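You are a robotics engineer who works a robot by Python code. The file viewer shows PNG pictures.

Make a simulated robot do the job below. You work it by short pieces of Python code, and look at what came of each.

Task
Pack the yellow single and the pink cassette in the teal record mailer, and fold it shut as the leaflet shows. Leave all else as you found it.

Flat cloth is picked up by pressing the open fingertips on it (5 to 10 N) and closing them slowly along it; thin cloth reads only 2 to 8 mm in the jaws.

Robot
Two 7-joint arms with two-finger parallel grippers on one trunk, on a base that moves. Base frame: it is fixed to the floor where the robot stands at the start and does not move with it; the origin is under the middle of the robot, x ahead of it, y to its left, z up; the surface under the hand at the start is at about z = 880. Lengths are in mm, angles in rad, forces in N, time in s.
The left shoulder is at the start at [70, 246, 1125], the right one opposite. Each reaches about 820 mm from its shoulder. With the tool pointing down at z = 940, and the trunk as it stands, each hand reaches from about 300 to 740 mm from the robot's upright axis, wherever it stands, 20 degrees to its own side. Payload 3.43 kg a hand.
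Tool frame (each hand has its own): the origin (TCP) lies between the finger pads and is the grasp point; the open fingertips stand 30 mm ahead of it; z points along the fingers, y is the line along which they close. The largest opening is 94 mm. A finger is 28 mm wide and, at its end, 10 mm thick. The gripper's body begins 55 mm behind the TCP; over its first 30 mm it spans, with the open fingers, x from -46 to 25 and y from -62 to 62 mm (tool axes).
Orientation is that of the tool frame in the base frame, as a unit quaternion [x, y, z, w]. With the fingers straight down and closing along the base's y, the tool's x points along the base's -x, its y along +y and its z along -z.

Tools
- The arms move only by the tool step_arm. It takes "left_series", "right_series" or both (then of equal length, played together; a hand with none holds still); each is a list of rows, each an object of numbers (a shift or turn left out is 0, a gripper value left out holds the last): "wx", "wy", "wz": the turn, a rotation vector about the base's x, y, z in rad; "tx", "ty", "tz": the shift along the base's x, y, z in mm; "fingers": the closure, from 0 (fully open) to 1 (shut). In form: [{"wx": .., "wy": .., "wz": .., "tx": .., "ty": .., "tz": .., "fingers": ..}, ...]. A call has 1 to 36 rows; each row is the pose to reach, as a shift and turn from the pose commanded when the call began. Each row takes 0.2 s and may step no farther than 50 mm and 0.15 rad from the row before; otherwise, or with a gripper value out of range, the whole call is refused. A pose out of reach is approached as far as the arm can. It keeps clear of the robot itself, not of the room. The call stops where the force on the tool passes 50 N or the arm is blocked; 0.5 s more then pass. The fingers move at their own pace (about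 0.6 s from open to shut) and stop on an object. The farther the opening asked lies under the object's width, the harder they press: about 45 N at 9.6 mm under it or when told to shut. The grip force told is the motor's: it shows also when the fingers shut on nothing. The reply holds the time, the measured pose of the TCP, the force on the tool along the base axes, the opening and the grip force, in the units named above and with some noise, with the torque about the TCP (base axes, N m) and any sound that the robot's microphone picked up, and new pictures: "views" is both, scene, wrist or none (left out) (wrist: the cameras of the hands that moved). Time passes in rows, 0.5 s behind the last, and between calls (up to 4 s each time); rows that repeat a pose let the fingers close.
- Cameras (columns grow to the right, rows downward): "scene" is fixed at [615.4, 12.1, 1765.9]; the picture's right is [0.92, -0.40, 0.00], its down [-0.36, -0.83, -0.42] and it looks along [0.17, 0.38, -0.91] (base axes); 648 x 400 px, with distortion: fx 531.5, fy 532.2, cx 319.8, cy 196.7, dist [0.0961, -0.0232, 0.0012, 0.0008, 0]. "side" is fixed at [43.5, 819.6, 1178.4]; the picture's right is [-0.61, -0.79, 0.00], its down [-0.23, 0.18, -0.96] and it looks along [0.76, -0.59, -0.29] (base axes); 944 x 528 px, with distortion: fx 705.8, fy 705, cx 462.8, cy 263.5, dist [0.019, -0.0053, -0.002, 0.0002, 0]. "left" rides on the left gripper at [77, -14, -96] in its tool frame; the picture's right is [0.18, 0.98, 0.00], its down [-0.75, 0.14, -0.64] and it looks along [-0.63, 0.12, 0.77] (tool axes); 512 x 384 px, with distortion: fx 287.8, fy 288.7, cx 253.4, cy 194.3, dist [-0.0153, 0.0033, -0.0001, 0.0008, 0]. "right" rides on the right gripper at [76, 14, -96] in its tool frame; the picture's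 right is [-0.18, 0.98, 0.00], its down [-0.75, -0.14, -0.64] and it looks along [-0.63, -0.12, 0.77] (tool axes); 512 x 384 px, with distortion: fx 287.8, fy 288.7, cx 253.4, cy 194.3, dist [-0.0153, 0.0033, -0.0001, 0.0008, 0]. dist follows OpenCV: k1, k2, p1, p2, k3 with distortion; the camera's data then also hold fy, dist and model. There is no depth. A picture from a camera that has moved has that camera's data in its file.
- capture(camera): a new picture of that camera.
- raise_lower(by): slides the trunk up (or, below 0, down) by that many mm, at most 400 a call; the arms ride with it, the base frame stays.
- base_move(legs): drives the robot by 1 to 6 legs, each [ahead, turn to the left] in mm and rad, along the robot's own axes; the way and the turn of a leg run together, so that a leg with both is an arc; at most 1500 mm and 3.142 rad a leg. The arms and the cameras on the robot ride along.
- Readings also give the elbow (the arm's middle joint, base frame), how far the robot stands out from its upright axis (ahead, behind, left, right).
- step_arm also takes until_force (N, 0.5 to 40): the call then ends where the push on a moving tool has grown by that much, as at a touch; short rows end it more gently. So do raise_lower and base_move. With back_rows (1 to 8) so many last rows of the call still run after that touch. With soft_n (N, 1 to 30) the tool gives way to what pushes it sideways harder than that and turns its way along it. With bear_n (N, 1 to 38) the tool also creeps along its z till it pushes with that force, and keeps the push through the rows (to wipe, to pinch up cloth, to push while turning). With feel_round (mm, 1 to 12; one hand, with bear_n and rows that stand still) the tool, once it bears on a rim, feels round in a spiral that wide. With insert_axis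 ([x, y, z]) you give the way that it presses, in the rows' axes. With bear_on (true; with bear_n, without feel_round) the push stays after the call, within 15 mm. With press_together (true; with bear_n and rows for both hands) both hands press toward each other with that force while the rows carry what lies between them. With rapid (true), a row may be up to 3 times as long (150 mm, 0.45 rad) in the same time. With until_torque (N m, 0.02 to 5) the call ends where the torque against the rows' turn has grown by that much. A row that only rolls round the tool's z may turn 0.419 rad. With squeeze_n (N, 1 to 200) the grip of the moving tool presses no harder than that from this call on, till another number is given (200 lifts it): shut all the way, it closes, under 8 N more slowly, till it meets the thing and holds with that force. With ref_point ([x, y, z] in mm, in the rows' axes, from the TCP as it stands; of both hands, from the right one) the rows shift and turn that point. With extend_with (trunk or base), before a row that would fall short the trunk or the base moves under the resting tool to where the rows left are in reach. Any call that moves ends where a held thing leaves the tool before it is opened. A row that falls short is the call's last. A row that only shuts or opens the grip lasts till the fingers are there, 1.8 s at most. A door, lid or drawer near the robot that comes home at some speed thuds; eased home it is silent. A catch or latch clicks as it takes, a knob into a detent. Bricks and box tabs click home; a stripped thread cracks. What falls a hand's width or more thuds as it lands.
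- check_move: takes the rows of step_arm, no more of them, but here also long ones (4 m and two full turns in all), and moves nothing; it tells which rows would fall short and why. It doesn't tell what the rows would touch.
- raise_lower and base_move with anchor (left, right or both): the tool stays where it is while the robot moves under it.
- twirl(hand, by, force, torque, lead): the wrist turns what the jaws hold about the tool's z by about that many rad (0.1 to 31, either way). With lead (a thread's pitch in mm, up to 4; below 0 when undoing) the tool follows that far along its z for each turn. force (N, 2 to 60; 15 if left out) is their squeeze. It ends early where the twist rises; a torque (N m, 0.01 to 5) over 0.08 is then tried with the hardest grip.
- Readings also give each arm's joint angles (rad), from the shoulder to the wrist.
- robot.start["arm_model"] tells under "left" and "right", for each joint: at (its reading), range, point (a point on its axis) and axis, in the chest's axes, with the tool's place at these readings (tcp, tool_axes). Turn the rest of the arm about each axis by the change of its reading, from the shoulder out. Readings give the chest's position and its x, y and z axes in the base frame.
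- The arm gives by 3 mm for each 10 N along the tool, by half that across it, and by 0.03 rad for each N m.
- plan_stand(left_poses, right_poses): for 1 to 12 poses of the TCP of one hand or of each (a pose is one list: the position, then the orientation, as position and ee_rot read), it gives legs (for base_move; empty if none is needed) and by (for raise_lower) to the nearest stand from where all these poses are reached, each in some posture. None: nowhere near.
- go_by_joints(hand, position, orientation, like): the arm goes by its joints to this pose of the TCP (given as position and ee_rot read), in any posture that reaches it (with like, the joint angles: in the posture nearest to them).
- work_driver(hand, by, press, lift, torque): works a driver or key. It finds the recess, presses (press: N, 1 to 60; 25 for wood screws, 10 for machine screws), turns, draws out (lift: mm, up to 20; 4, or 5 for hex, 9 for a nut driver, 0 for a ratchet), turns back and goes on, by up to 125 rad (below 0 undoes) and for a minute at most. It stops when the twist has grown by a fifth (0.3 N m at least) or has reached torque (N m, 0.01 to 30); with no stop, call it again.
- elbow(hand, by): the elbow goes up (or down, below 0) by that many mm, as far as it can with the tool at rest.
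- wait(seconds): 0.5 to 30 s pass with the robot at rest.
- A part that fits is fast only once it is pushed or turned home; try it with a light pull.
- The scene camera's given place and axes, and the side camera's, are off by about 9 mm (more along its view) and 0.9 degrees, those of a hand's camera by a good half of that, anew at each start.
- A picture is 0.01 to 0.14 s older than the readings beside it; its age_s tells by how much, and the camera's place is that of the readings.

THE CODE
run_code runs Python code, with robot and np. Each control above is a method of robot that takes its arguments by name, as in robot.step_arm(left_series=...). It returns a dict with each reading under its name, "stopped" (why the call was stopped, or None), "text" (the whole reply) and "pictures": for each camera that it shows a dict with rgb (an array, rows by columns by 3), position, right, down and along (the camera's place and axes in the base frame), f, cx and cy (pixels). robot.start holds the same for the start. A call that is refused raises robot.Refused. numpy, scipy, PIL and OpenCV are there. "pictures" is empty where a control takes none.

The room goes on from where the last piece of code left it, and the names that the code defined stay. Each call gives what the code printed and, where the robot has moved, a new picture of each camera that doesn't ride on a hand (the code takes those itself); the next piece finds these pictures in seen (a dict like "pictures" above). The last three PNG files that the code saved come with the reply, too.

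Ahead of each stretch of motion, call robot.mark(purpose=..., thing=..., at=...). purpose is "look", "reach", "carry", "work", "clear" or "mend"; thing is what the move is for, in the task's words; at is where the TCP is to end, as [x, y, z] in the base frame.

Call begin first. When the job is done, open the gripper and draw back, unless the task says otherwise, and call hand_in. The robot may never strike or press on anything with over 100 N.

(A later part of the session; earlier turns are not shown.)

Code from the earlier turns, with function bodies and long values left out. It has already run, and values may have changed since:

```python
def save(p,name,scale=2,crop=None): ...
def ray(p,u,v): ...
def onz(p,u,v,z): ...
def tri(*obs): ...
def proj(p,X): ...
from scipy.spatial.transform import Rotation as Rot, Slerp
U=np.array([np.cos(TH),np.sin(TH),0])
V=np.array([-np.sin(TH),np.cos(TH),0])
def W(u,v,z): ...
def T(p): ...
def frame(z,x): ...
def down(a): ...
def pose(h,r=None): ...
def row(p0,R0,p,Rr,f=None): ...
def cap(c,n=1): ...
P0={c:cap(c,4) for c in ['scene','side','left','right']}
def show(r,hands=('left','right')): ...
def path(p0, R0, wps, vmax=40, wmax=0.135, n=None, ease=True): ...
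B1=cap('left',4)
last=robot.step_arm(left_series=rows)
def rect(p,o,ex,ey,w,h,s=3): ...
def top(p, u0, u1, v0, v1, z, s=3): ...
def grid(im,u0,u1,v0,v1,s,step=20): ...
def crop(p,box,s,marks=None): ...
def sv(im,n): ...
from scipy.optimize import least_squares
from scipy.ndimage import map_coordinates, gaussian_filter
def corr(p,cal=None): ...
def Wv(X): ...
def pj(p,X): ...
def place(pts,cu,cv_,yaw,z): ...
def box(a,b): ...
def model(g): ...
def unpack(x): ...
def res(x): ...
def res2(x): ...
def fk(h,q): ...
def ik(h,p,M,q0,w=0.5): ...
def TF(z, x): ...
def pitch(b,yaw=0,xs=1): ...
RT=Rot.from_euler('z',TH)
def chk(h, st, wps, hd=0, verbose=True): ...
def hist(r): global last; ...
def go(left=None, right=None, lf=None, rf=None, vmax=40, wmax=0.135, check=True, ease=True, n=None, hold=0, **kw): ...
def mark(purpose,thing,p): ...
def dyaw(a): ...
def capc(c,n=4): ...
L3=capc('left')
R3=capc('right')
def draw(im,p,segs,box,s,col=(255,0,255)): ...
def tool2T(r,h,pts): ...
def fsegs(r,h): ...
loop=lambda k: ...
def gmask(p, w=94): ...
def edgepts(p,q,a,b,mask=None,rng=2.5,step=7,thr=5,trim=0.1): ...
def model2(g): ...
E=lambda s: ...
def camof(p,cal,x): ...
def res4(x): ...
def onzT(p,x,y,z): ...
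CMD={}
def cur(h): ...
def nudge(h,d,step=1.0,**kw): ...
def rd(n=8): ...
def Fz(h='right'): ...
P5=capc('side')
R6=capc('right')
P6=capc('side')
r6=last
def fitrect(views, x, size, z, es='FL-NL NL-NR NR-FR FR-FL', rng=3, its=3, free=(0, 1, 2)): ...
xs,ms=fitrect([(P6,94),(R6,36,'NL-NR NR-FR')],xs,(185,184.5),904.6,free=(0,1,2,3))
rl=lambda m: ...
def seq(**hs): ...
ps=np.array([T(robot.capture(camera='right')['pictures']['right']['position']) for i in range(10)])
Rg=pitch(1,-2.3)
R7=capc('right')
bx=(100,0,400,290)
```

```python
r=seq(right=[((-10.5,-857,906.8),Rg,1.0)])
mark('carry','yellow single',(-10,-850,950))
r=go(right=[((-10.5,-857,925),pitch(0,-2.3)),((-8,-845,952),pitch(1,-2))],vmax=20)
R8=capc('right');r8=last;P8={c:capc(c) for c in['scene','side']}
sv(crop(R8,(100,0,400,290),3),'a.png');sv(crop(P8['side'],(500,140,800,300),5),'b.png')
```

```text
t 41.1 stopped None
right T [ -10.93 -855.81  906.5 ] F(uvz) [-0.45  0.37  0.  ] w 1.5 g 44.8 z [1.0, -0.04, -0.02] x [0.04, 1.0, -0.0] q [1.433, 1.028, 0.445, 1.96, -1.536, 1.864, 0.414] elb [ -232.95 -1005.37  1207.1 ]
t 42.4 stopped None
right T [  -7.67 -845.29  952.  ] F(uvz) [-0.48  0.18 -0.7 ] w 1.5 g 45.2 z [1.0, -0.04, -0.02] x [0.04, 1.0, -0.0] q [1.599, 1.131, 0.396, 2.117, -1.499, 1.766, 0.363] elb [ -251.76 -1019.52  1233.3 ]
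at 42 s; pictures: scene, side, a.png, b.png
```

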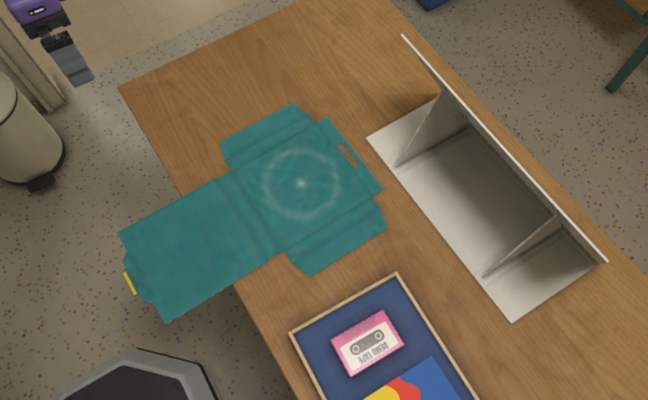

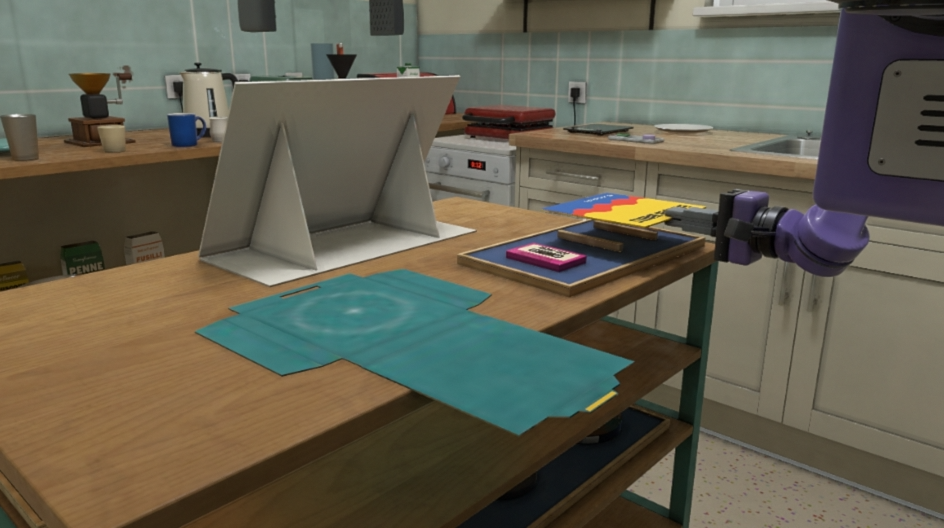

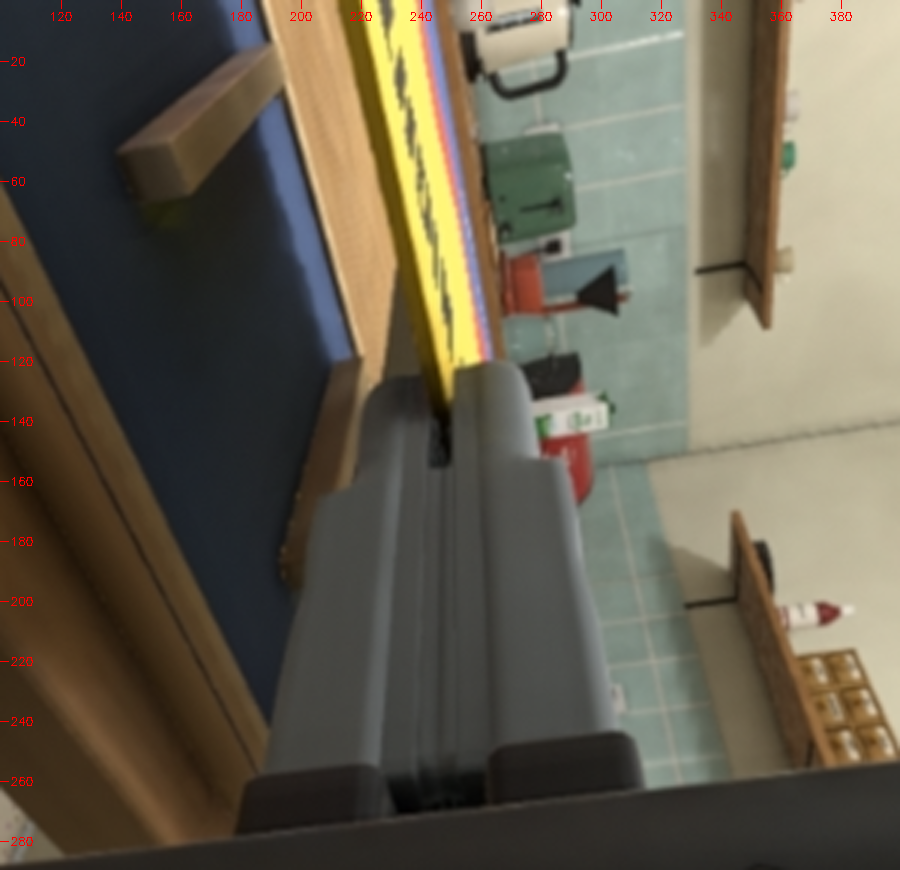

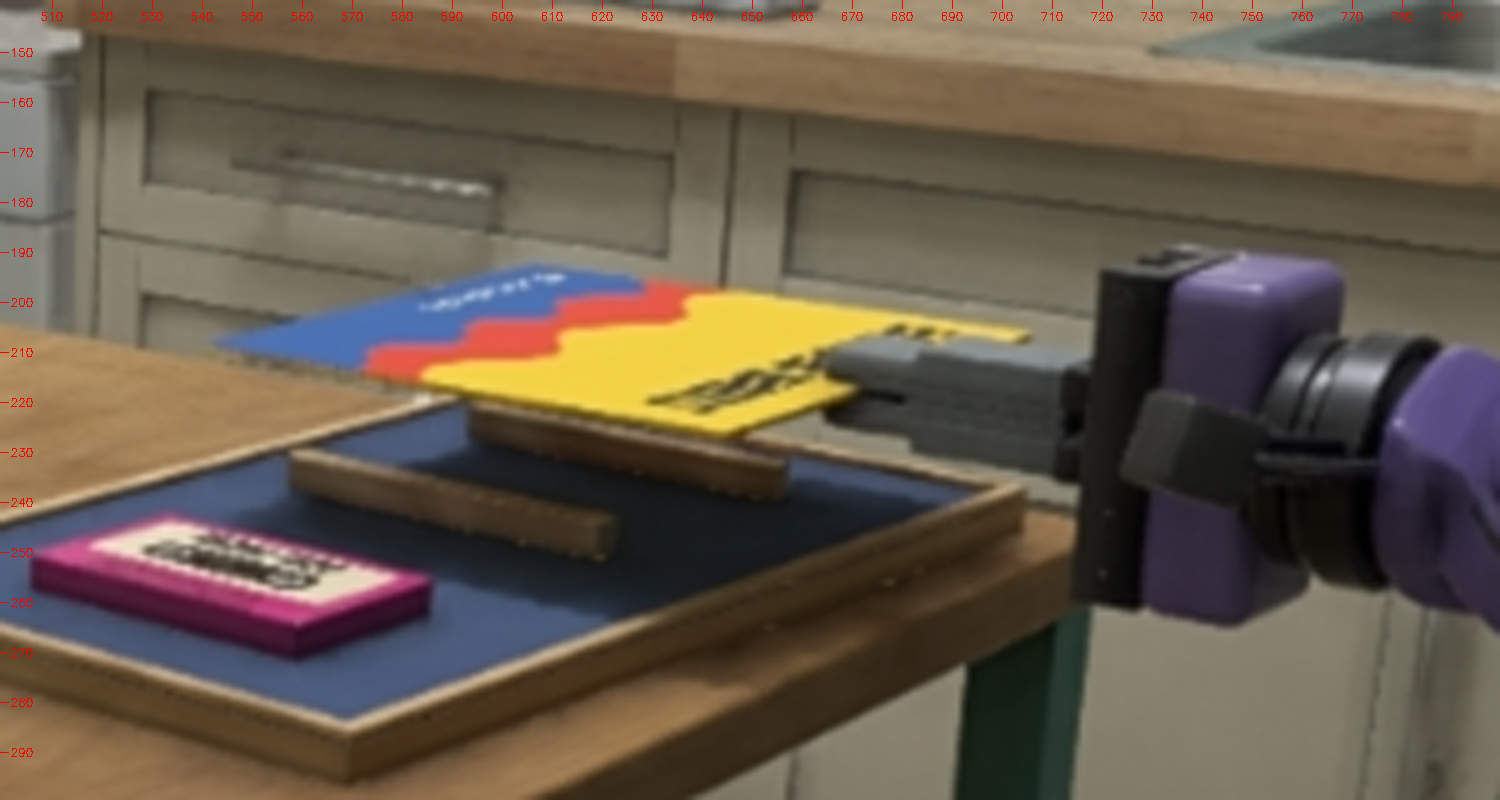

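```python
MY=1.0;MC=np.array([194.3,-385.3,879.5])
def M2T(s,t=0,h=0,mc=None,my=None):
    a=np.radians(MY if my is None else my);mc=MC if mc is None else mc
    return mc+np.array([s*np.cos(a)-t*np.sin(a),s*np.sin(a)+t*np.cos(a),h])
def mtop(p,s0,s1,t0,t1,h=0,sc=4):
    a=np.radians(MY);eu=np.cos(a)*U+np.sin(a)*V;ev=-np.sin(a)*U+np.cos(a)*V
    im=rect(corr(p),Wv(M2T(s1,t1,h)),-ev,-eu,t1-t0,s1-s0,sc);return grid(im,s0,s1,t0,t1,sc)
mark('carry','yellow single',M2T(-101.6,0,73))
r=go(right=[((15,-720,985),pitch(5,-1)),((60,-500,990),pitch(13,.5)),(M2T(-101.6,0,73),pitch(17,MY))],vmax=38)
r9=last;L9=capc('left');R9=capc('right');P9={c:capc(c) for c in['scene','side']}
def enh(im):
    g=im[...,1].astype(float);g=gaussian_filter(g,2)-gaussian_filter(g,14);return np.repeat(np.clip(128+g*18,0,255)[...,None],3,2).astype(np.uint8)
a=mtop(P0['scene'],-140,140,-170,170,sc=2.6);b=mtop(R3,-140,140,-170,170,sc=2.6);c=mtop(L3,-140,140,-170,170,sc=2.6);d=mtop(B1,-140,140,-170,170,sc=2.6)
sv(np.vstack([np.hstack([enh(a),enh(b)]),np.hstack([enh(c),enh(d)])]),'a.png')
save(L9,'left.png')
```

```text
t 45.7 stopped None
right T [  91.12 -386.35  950.  ] F(uvz) [-0.26 -0.36 -0.5 ] w 1.5 g 45.0 z [0.95, 0.01, -0.3] x [-0.01, 1.0, -0.0] q [1.176, -0.145, 1.213, 1.304, -0.579, 1.728, -0.183] elb [-121.67 -696.16 1137.2 ]
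at 46 s; pictures: scene, side, a.png, left.png
```

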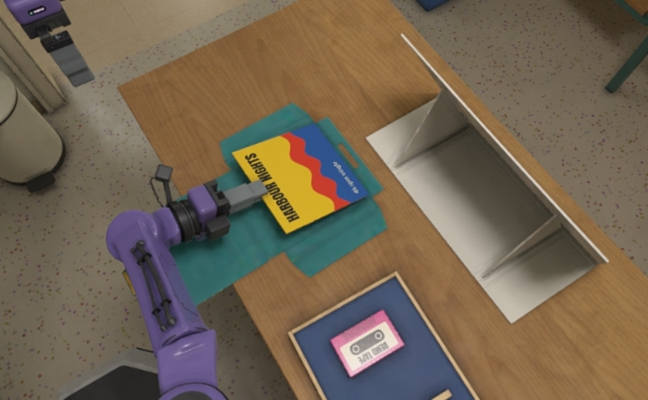

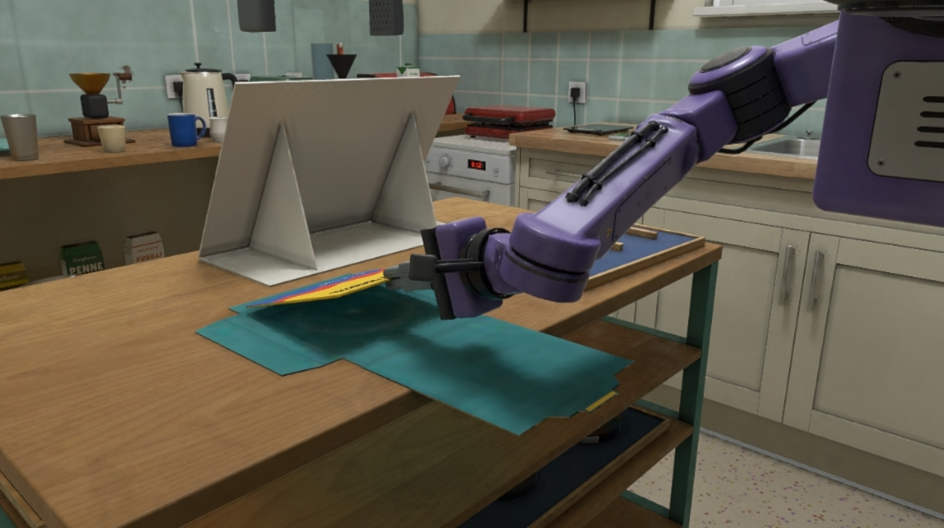

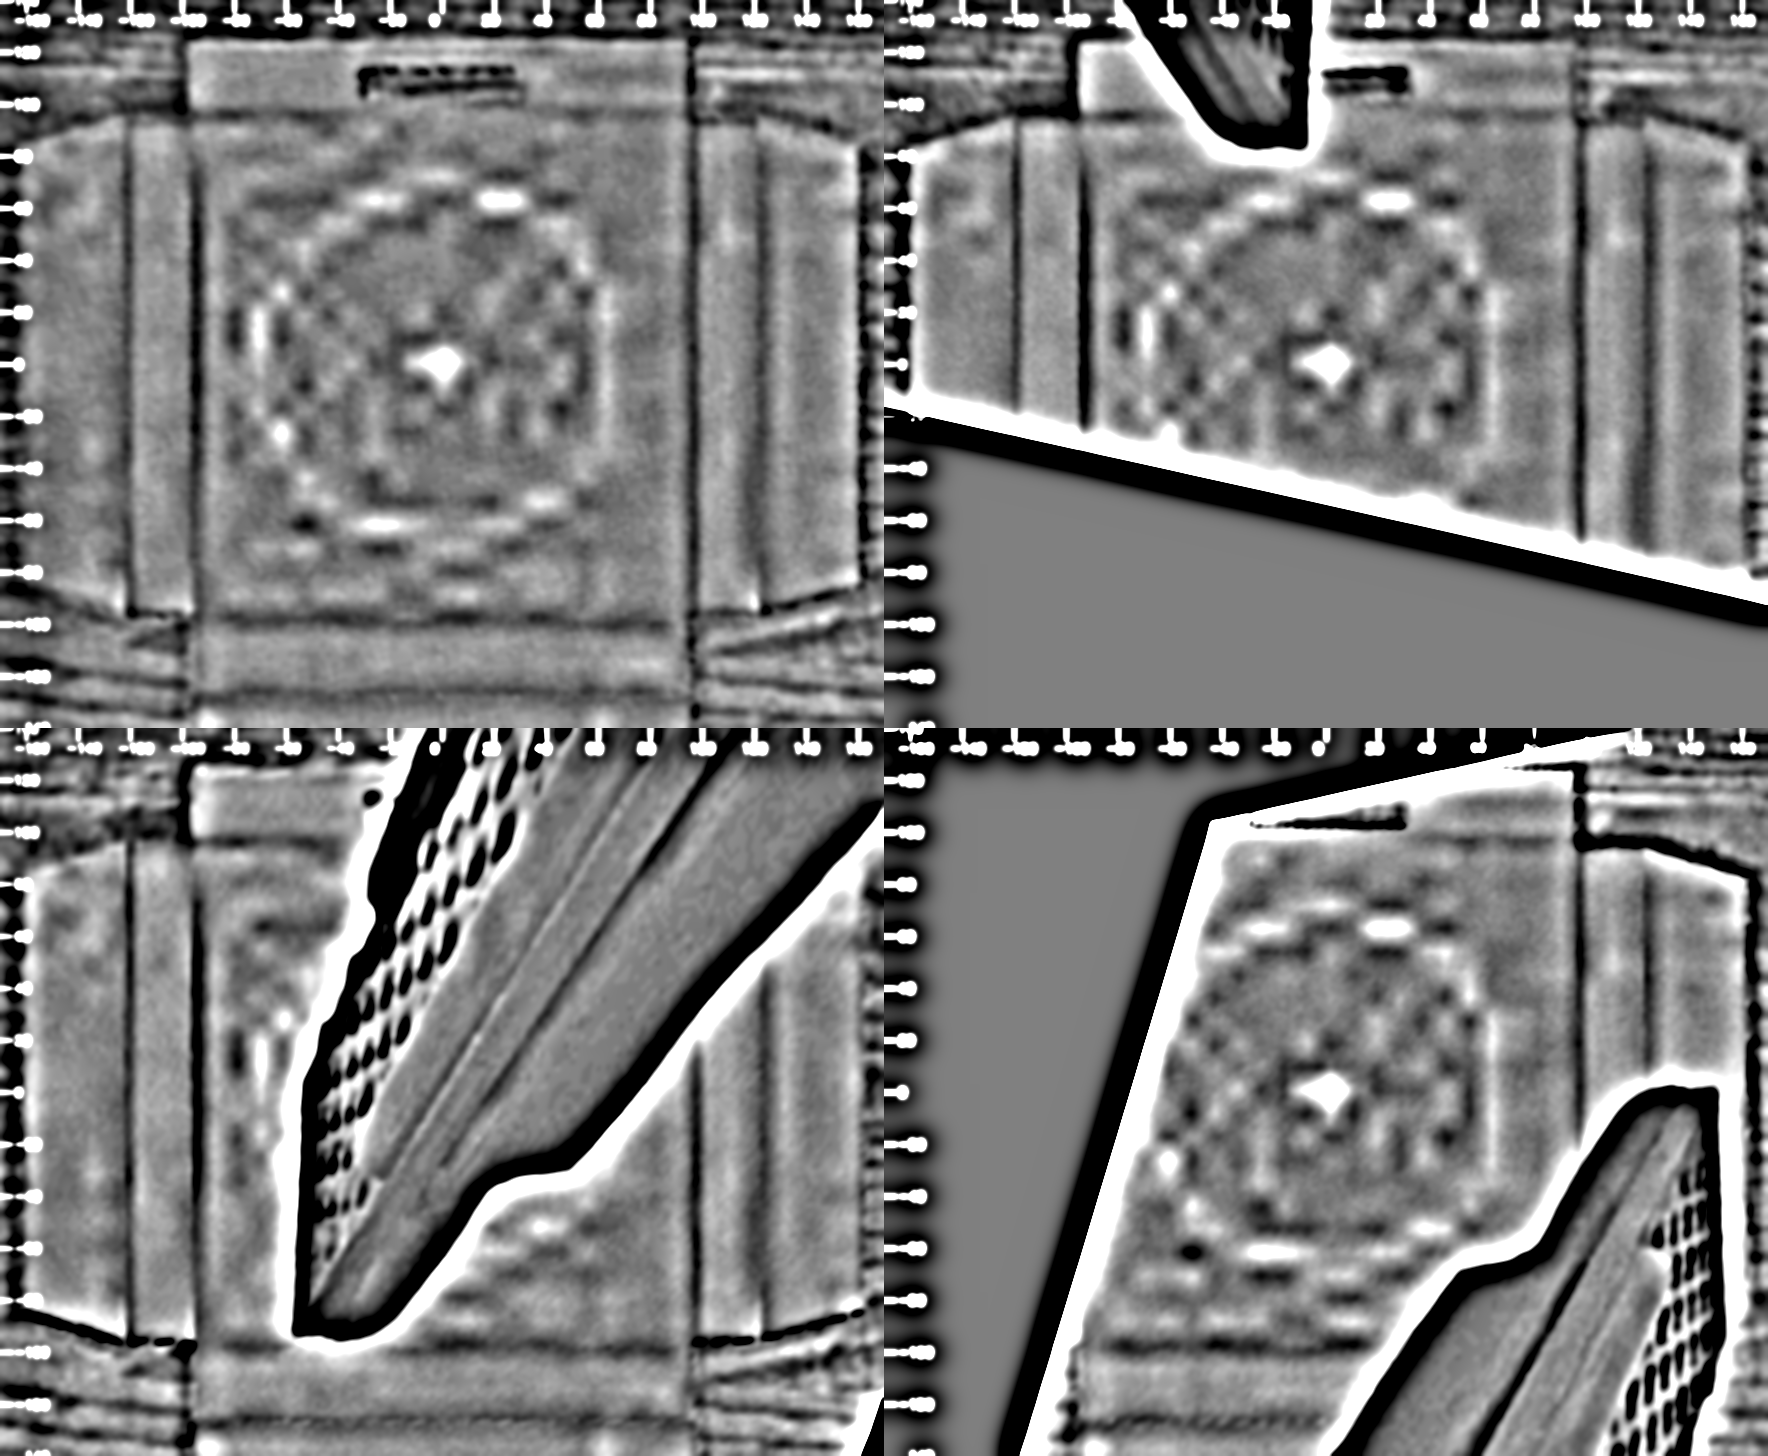

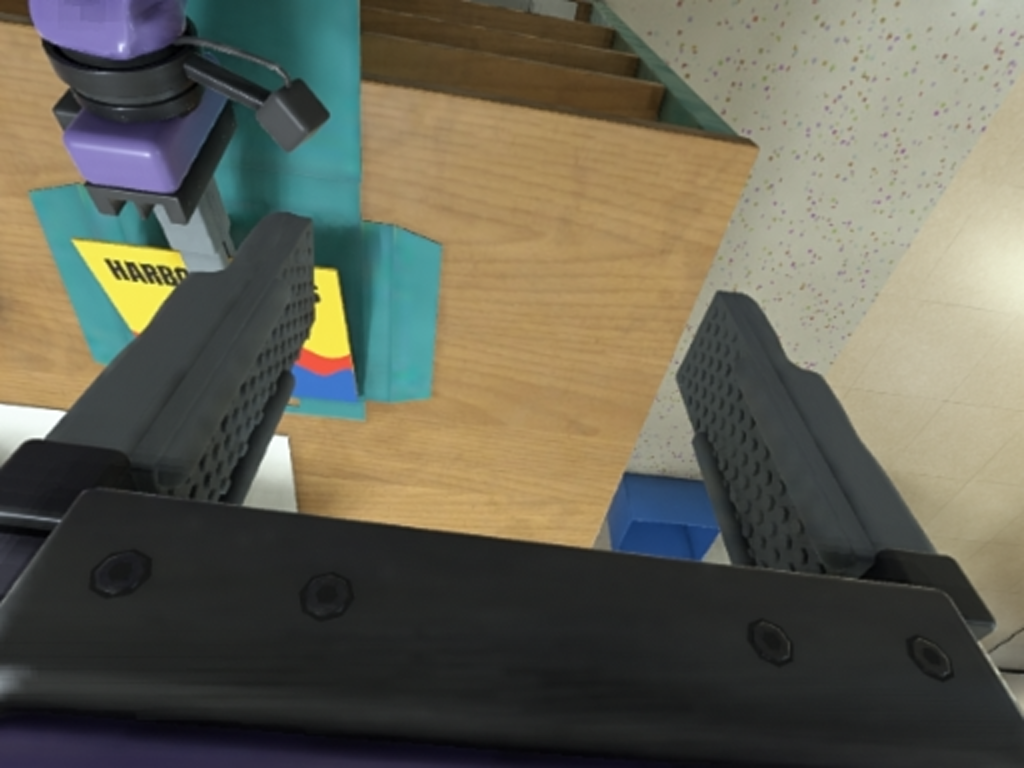

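```python
MC=M2T(-1,-0.7,0)
def T2M(X):
    a=np.radians(MY);d=np.array(X,float)-MC;return np.stack([d[...,0]*np.cos(a)+d[...,1]*np.sin(a),-d[...,0]*np.sin(a)+d[...,1]*np.cos(a),d[...,2]],-1)
def fitgen(mm,x,views,prior,rng=3,its=3,ok=None):
    x=np.array(x,float);xp=x.copy()
    for it in range(its):
        m=mm(x);D=[]
        for p,w,es in views:
            q=corr(p);mk=gmask(p,w)
            for a,b in E(es):D.append((q,a,b,edgepts(p,q,m[a],m[b],mk,rng=rng if it==0 else 2)))
        def f(y):
            m=mm(y);return np.concatenate([((pj(q,m[a]+e[:,:1]*(m[b]-m[a]))-e[:,1:3])*e[:,3:]).sum(1) for q,a,b,e in D if len(e)]+[(y-xp)/np.array(prior)])
        s=least_squares(f,x,loss='soft_l1',f_scale=0.4);x=s.x
    print('fit',x,'n',len(s.fun),'rms',np.sqrt((s.fun**2).mean()).round(2));return x,mm(x)
def msingle(x):
    Rr=Rot.from_euler('zyx',[0,0,0]);Rr=Rot.from_euler('z',MY+x[3],degrees=True)*Rot.from_euler('y',x[4],degrees=True)*Rot.from_euler('x',x[5],degrees=True)
    c=M2T(*x[:3]);return {k:c+Rr.apply([a,b,0]) for k,(a,b) in zip(['FL','NL','NR','FR'],box(x[6],x[7]))}
al='FL-NL NL-NR NR-FR FR-FL'
x,ms=fitgen(msingle,(4,0,37,0,17.5,0,185,184.5),[(P9['scene'],94,al),(L9,94,al),(P9['side'],94,'FL-NL')],[20,20,20,10,10,10,3,3],rng=4)
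print({k:T2M(v) for k,v in ms.items()})
bx=(210,100,400,260);a=draw(crop(P9['scene'],bx,5),P9['scene'],rl(ms),bx,5)
bx=(20,90,210,250);b=draw(crop(L9,bx,5),L9,rl(ms),bx,5)
sv(np.hstack([a,b]),'a.png');print(T2M(T(pose('right')[0])),T2M(cur('right')[0]))
```

```text
fit [  3.26   0.1   36.76   0.32  17.25   0.3  185.15 184.65] n 90 rms 0.52
{'FL': array([91.3 , 92.91,  9.76]), 'NL': array([-85.52,  91.93,  64.68]), 'NR': array([-84.78, -92.72,  63.77]), 'FR': array([ 92.04, -91.74,   8.85])}
[-102.18    1.45   70.5 ] [-100.6    0.7   73. ]
at 46 s; pictures: a.png
```

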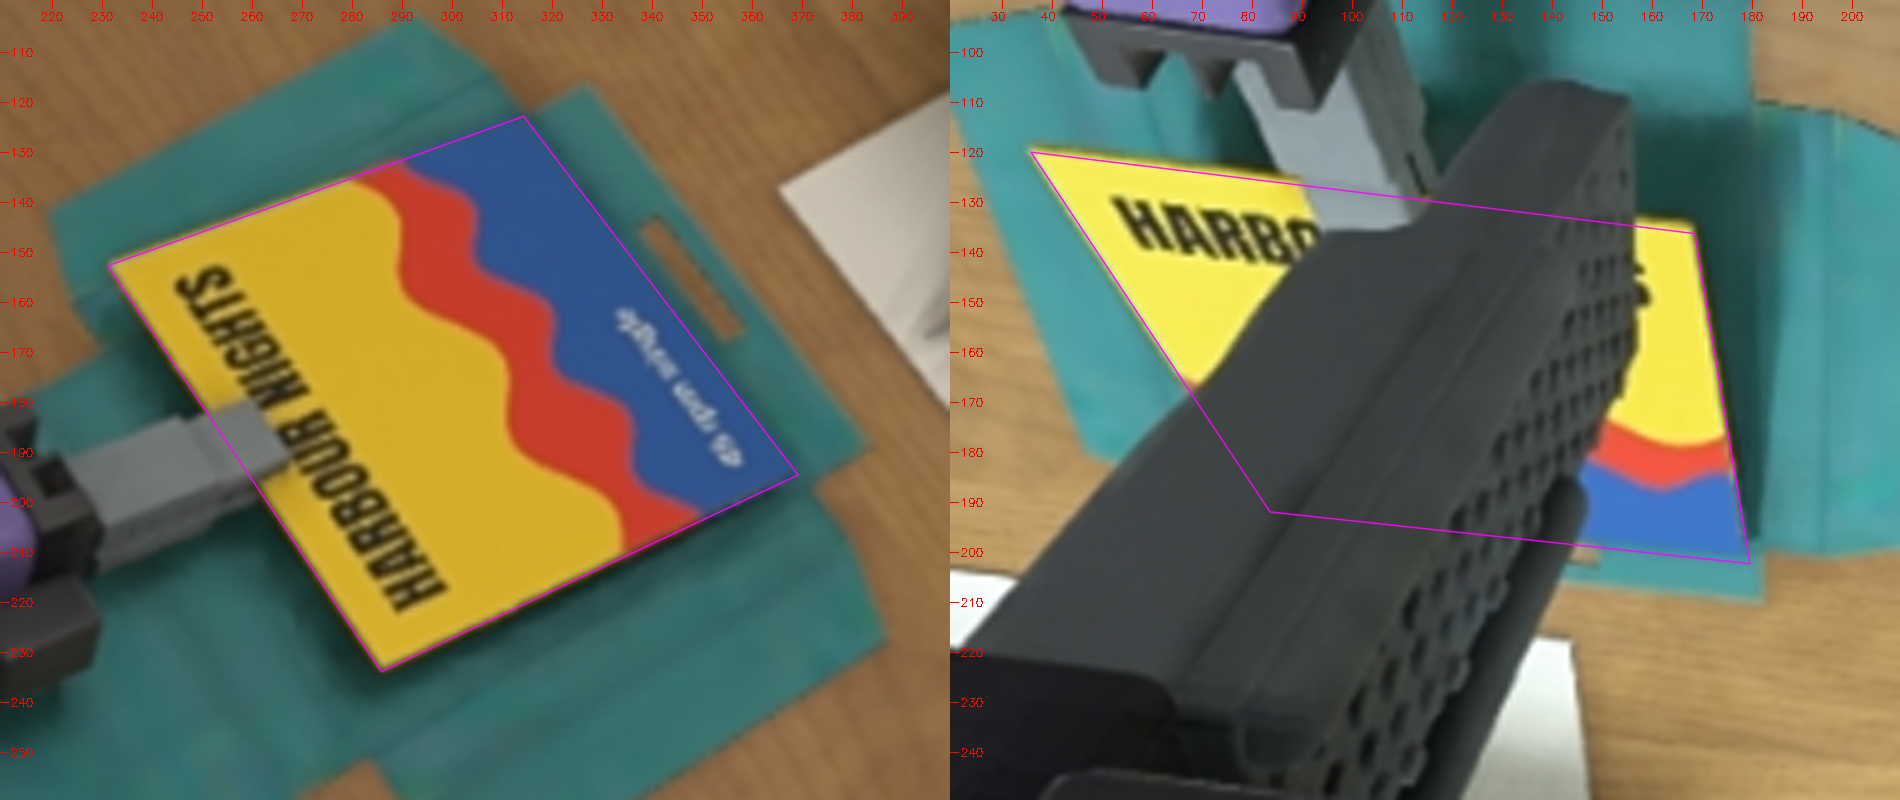

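```python
CMD['right']=(pose('right')[0],CMD['right'][1])
def tcp_for(al,be,w,ds=0):
    a,b=np.radians([al,be]);C=np.array([92.5-185*np.cos(a)+ds,185*np.sin(a)]);Y=np.array([np.sin(b),np.cos(b)]);Zt=np.array([np.cos(b),-np.sin(b)])
    q=C+(w/2+2)*Y-18*Zt;return M2T(q[0],1.8,q[1]),pitch(be-0.25,MY-0.3)
mark('carry','yellow single',tcp_for(5.3,35,25)[0])
p1=tcp_for(17.4,17.25,2.5)
r=seq(right=[((p1[0]+cur('right')[0])/2,p1[1],1.0),(*p1,1.0)])
r=seq(right=[(*p1,0.745)]+[(*tcp_for(a,b,25),0.745) for a,b in [(12.8,19),(10.8,23),(8.6,28),(6.6,32),(5.3,35)]])
mark('clear','yellow single',M2T(-150,2,70))
e=tcp_for(5.3,35,25,-8);e2=tcp_for(5.3,35,25,-22)
r=seq(right=[(*e,0.745),(*e2,0.745),(e2[0]+[-14,0,12],e2[1],0.745)])
La=capc('left');Ra=capc('right');Pa={c:capc(c) for c in['scene','side']}
for k in ['position','right','down','along']:La[k]=L3[k]
x,ms=fitgen(msingle,(0,0,2.5,0,0,0,185,184.6),[(Pa['scene'],94,al),(La,94,al),(Pa['side'],94,'FR-FL NR-FR')],[20,20,.3,10,.1,.1,.3,.3],rng=4)
sv(np.hstack([mtop(Pa['scene'],-140,140,-170,170,h=2,sc=2.6),mtop(La,-140,140,-170,170,h=2,sc=2.6)]),'a.png')
```

```text
t 46.5 stopped None
right T [  95.29 -385.59  945.  ] F(uvz) [ 0.4  -0.06 -1.2 ] w 1.5 g 44.8 z [0.96, 0.01, -0.3] x [-0.02, 1.0, -0.0] q [1.164, -0.152, 1.21, 1.278, -0.581, 1.709, -0.171] elb [-126.15 -693.13 1134.4 ]
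t 48.4 stopped None
right T [  96.16 -387.14  920.1 ] F(uvz) [ 0.77  0.39 -0.2 ] w 23.9 g 0.4 z [0.82, 0.01, -0.57] x [-0.01, 1.0, -0.0] q [1.134, -0.117, 1.356, 1.26, -0.267, 1.566, -0.311] elb [-122.42 -702.92 1127.8 ]
t 49.4 stopped None
right T [  59.22 -387.12  931.5 ] F(uvz) [-0.06 -0.4  -0.4 ] w 23.9 g 0.0 z [0.82, 0.01, -0.57] x [-0.02, 1.0, 0.0] q [1.157, -0.094, 1.326, 1.407, -0.316, 1.709, -0.318] elb [-119.31 -708.27 1132.1 ]
fit [  4.48  -0.73   3.18   0.67  -0.02  -0.01 184.95 184.59] n 107 rms 0.52
at 49 s; pictures: scene, side, a.png
```

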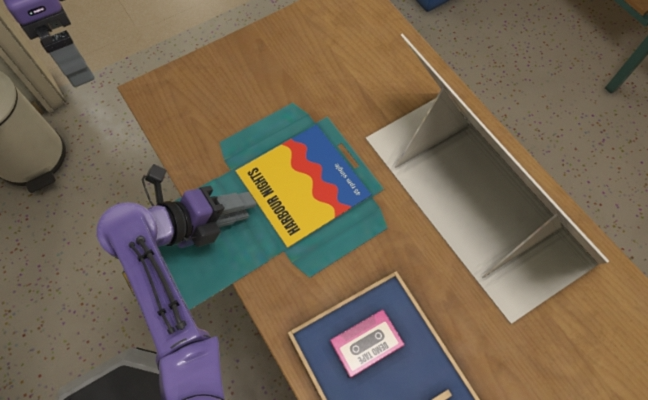

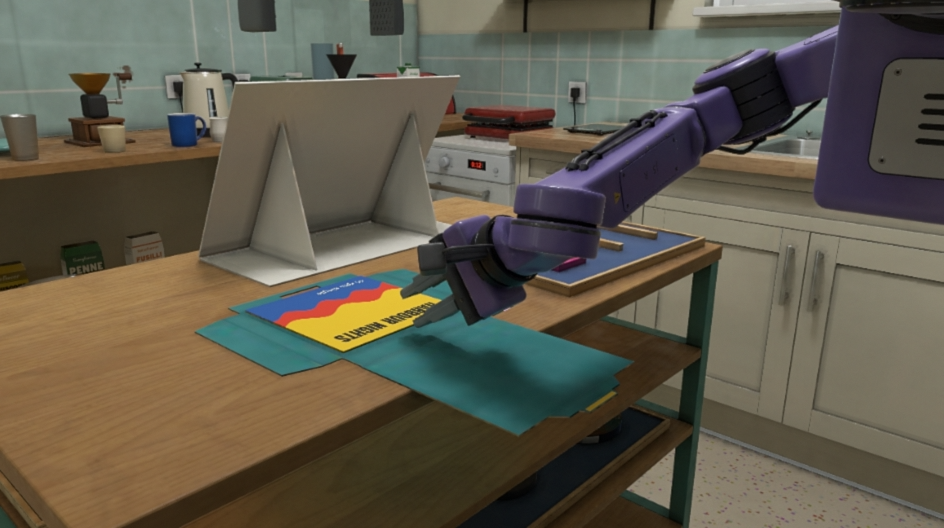

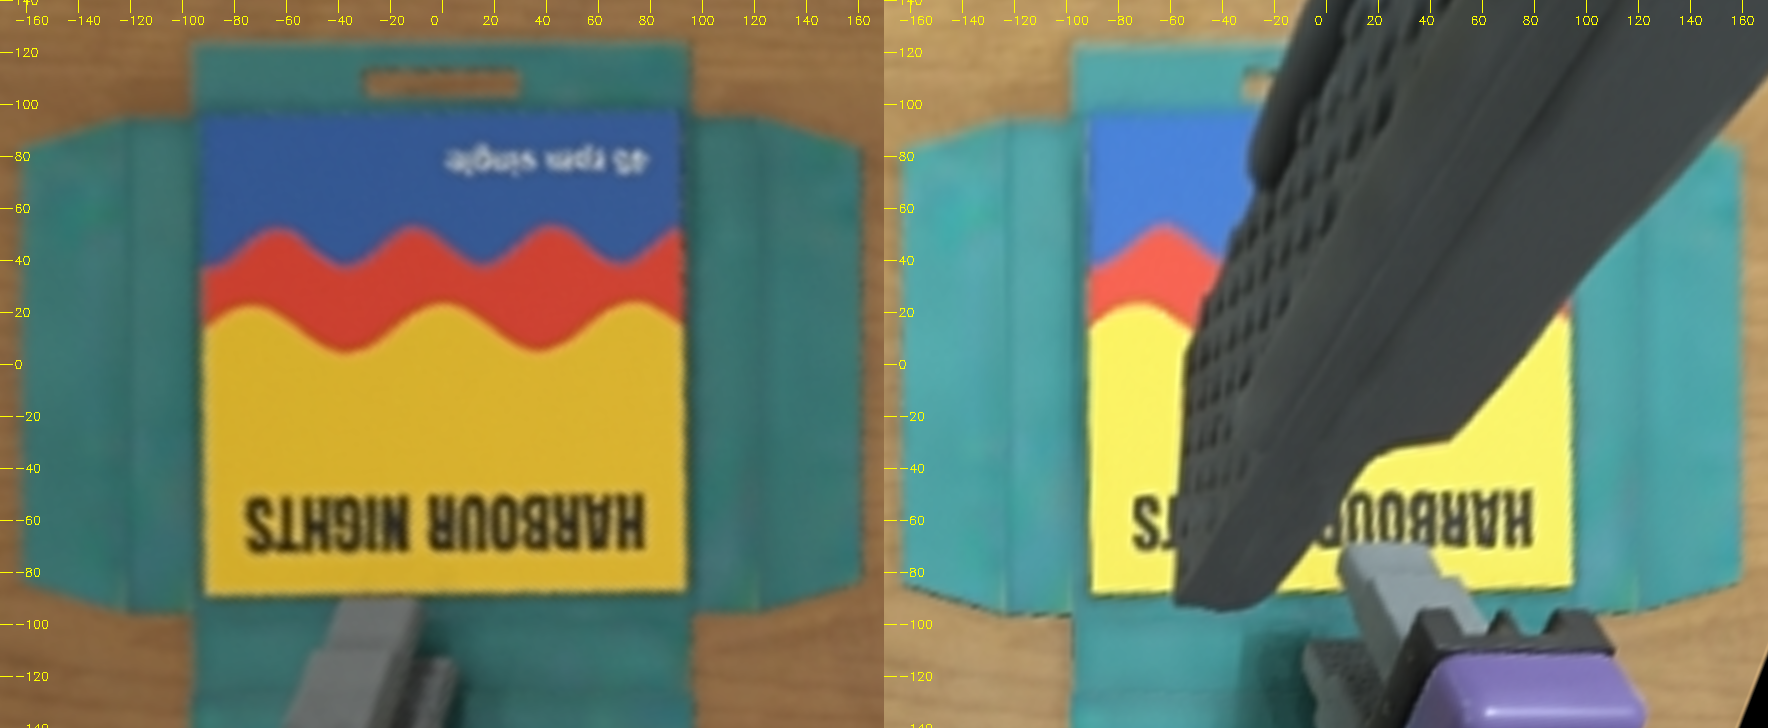

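```python
Rp=cur('right')[1]
mark('work','yellow single',M2T(-75,0,40))
r=go(right=[(M2T(-100,0,52),Rp),(M2T(-70,0,43),Rp)],vmax=25)
r=nudge('right',(0,0,-7),step=0.7,until_force=2.2)
if Fz()<1.8:r=nudge('right',(0,0,-0.6),step=1)
r=nudge('right',(-5,0,0),step=2.5)
Pa={c:capc(c) for c in['scene','side']}
x,ms=fitgen(msingle,(2,0,2.5,0.6,0,0,185,184.6),[(Pa['scene'],94,al),(Pa['side'],94,'FR-FL')],[20,20,.3,10,.1,.1,.3,.3],rng=3)
sv(mtop(Pa['scene'],-140,140,-170,170,h=2,sc=3),'a.png')
```

```text
t 50.7 stopped None
right T [ 123.68 -388.51  923.7 ] F(uvz) [-0.27  0.24 -0.9 ] w 23.9 g 0.2 z [0.82, 0.01, -0.57] x [-0.01, 1.0, 0.0] q [1.117, -0.14, 1.414, 1.152, -0.246, 1.471, -0.342] elb [-124.11 -700.13 1128.4 ]
t 53.2 stopped stopped in row 10 (right hand): the force on the tool changed by as much as was asked; the commanded pose now lies on the row's line, as far along as the tool got
right T [ 123.87 -387.94  920.9 ] F(uvz) [ 0.57 -0.9   1.3 ] w 23.4 g 0.1 z [0.82, 0.01, -0.57] x [-0.01, 1.0, -0.0] q [1.112, -0.138, 1.408, 1.148, -0.25, 1.466, -0.333] elb [-128.24 -696.75 1126.9 ]
t 53.5 stopped None
right T [ 123.87 -387.94  920.9 ] F(uvz) [ 0.19 -0.74  1.8 ] w 23.4 g 0.1 z [0.82, 0.01, -0.57] x [-0.01, 1.0, 0.0] q [1.112, -0.138, 1.408, 1.148, -0.25, 1.466, -0.333] elb [-128.24 -696.75 1126.9 ]
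t 54.4 stopped None
right T [ 119.47 -388.26  920.7 ] F(uvz) [1.73 0.03 2.6 ] w 23.2 g 0.1 z [0.82, 0.01, -0.57] x [-0.01, 1.0, 0.0] q [1.114, -0.133, 1.4, 1.168, -0.257, 1.482, -0.328] elb [-128.98 -699.57 1126.8 ]
fit [  0.86  -0.89   3.47   0.83  -0.02   0.   185.02 184.57] n 72 rms 0.71
at 54 s; pictures: scene, side, a.png
```

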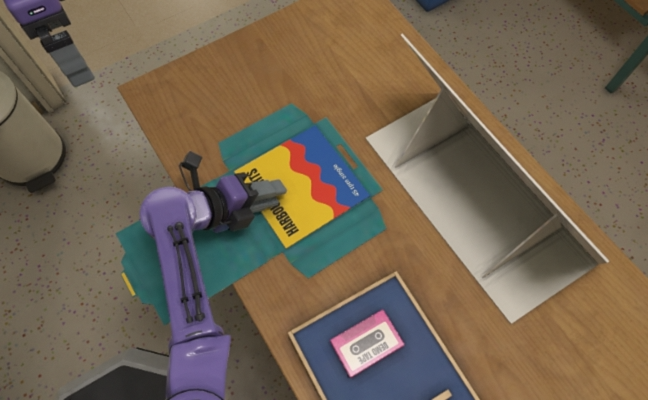

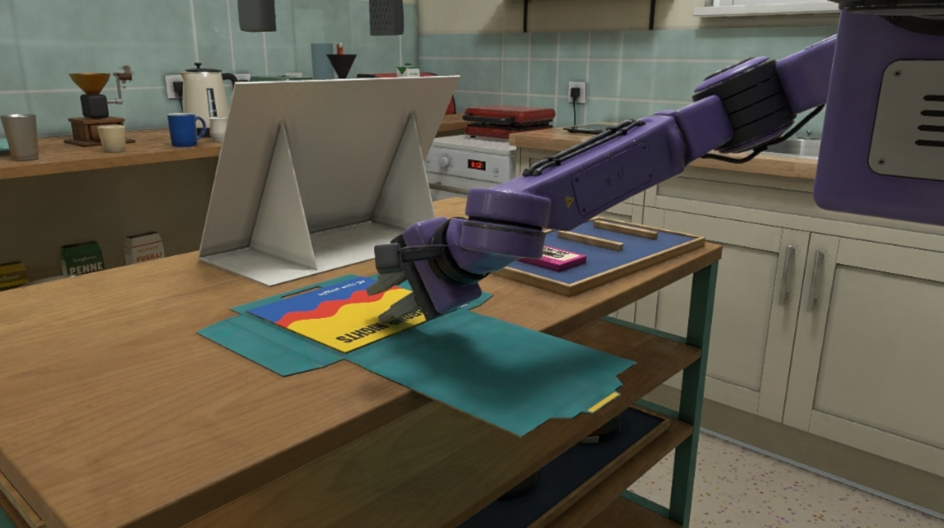

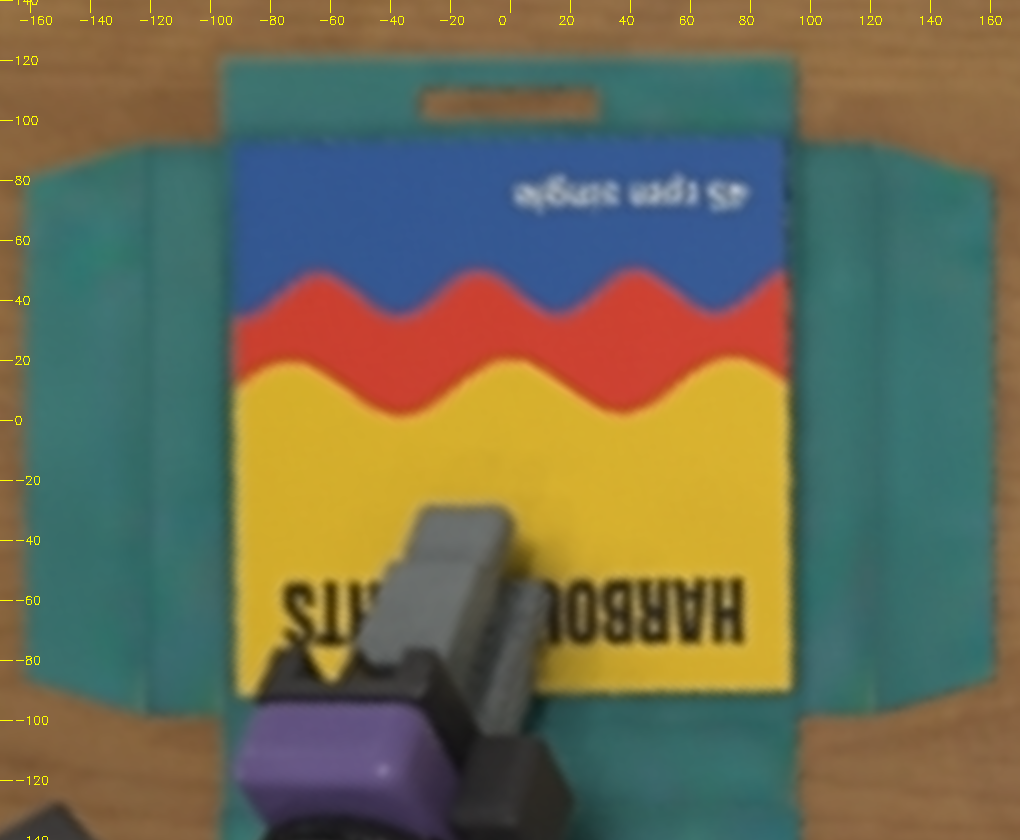

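```python
MC=M2T(-3.3,0,0)
mark('reach','pink cassette',(132.6,-692.3,985))
w=[((112,-392,950),pitch(38,1)),((70,-520,1005),pitch(65,15)),((8,-689,1000),dyaw(177.2))]
p0,R0=cur('right')
print(chk('right',(-448.6,-508.7,1255),w,hd=-1.45,verbose=False))
print(last['robot x, y, heading'],np.degrees(last['robot x, y, heading'][2])-8.9)
```

```text
every row is in reach
[135.5, 204.0, 0.13] -1.451548663299298
at 54 s; pictures: scene, side
```

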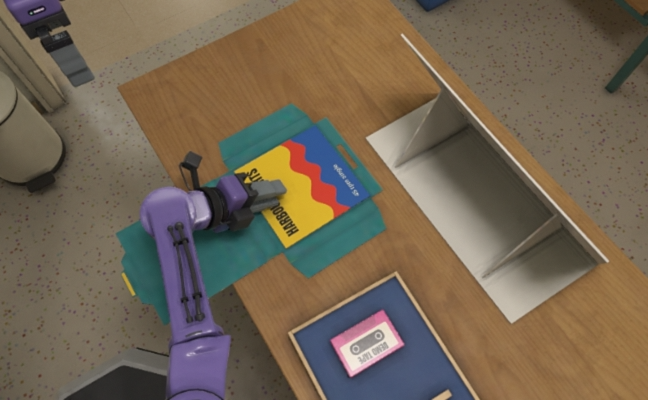

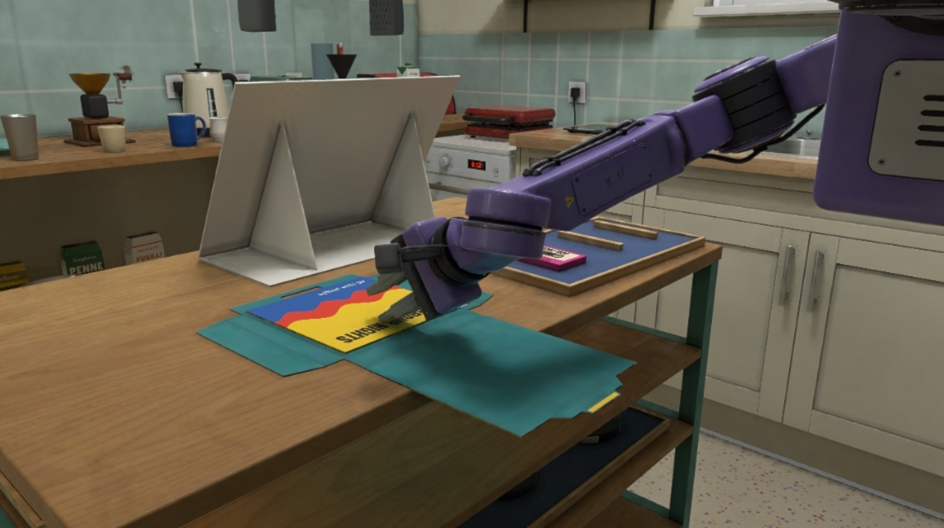

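```python
r=go(right=[((114,-391,945),pitch(37,2)),((70,-520,1000),pitch(65,35)),((10,-689,985),dyaw(177.2))],rf=[0.745,0.5,0.1])
if r:
    hist(robot.base_move(legs=[[122,0]]));CMD={};show(last)
    print(T([*last['robot x, y, heading'][:2],0]),np.degrees(last['robot x, y, heading'][2])-8.9)
    Rb=capc('right');rb=last;Lb=capc('left')
    xc,mc=fitrect([(Rb,85)],(132.6,-692.3,-2.8,0),(99.8,63.8),901.4,rng=6)
    sv(draw(crop(Rb,(0,0,512,384),2),Rb,rl(mc)+fsegs(rb,'right'),(0,0),2),'a.png');save(Lb,'left.png')
```

```text
t 57.8 stopped None
right T [  10.55 -689.53  983.  ] F(uvz) [-0.43 -0.14  0.2 ] w 84.5 g 0.0 z [-0.0, 0.0, -1.0] x [-1.0, 0.05, 0.0] q [1.58, 0.841, 1.332, 1.929, 1.016, 1.613, -2.505] elb [-170.08 -958.12 1248.6 ]
t 59.2 stopped None
left T [  82.89 -195.88 1227.9 ] F(uvz) [-0.68  0.21  0.4 ] w 94.1 g 0.1 z [-0.0, 0.0, -1.0] x [-1.0, 0.03, 0.0] q [1.599, 1.319, 2.04, 2.046, -0.178, -2.693, 1.922] elb [-141.6     2.64 1269.8 ]
right T [ 131.38 -692.26  983.5 ] F(uvz) [-0.4  -0.65  0.7 ] w 84.5 g 0.1 z [0.0, 0.0, -1.0] x [-1.0, 0.05, -0.0] q [1.58, 0.841, 1.333, 1.929, 1.016, 1.613, -2.503] elb [ -48.55 -966.12 1247.4 ]
[-323.79 -516.42    0.  ] -1.2223655452469684
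fit [ 130.53 -691.11   -2.89    0.  ] n 71 rms 0.28
at 59 s; pictures: scene, side, a.png, left.png
```

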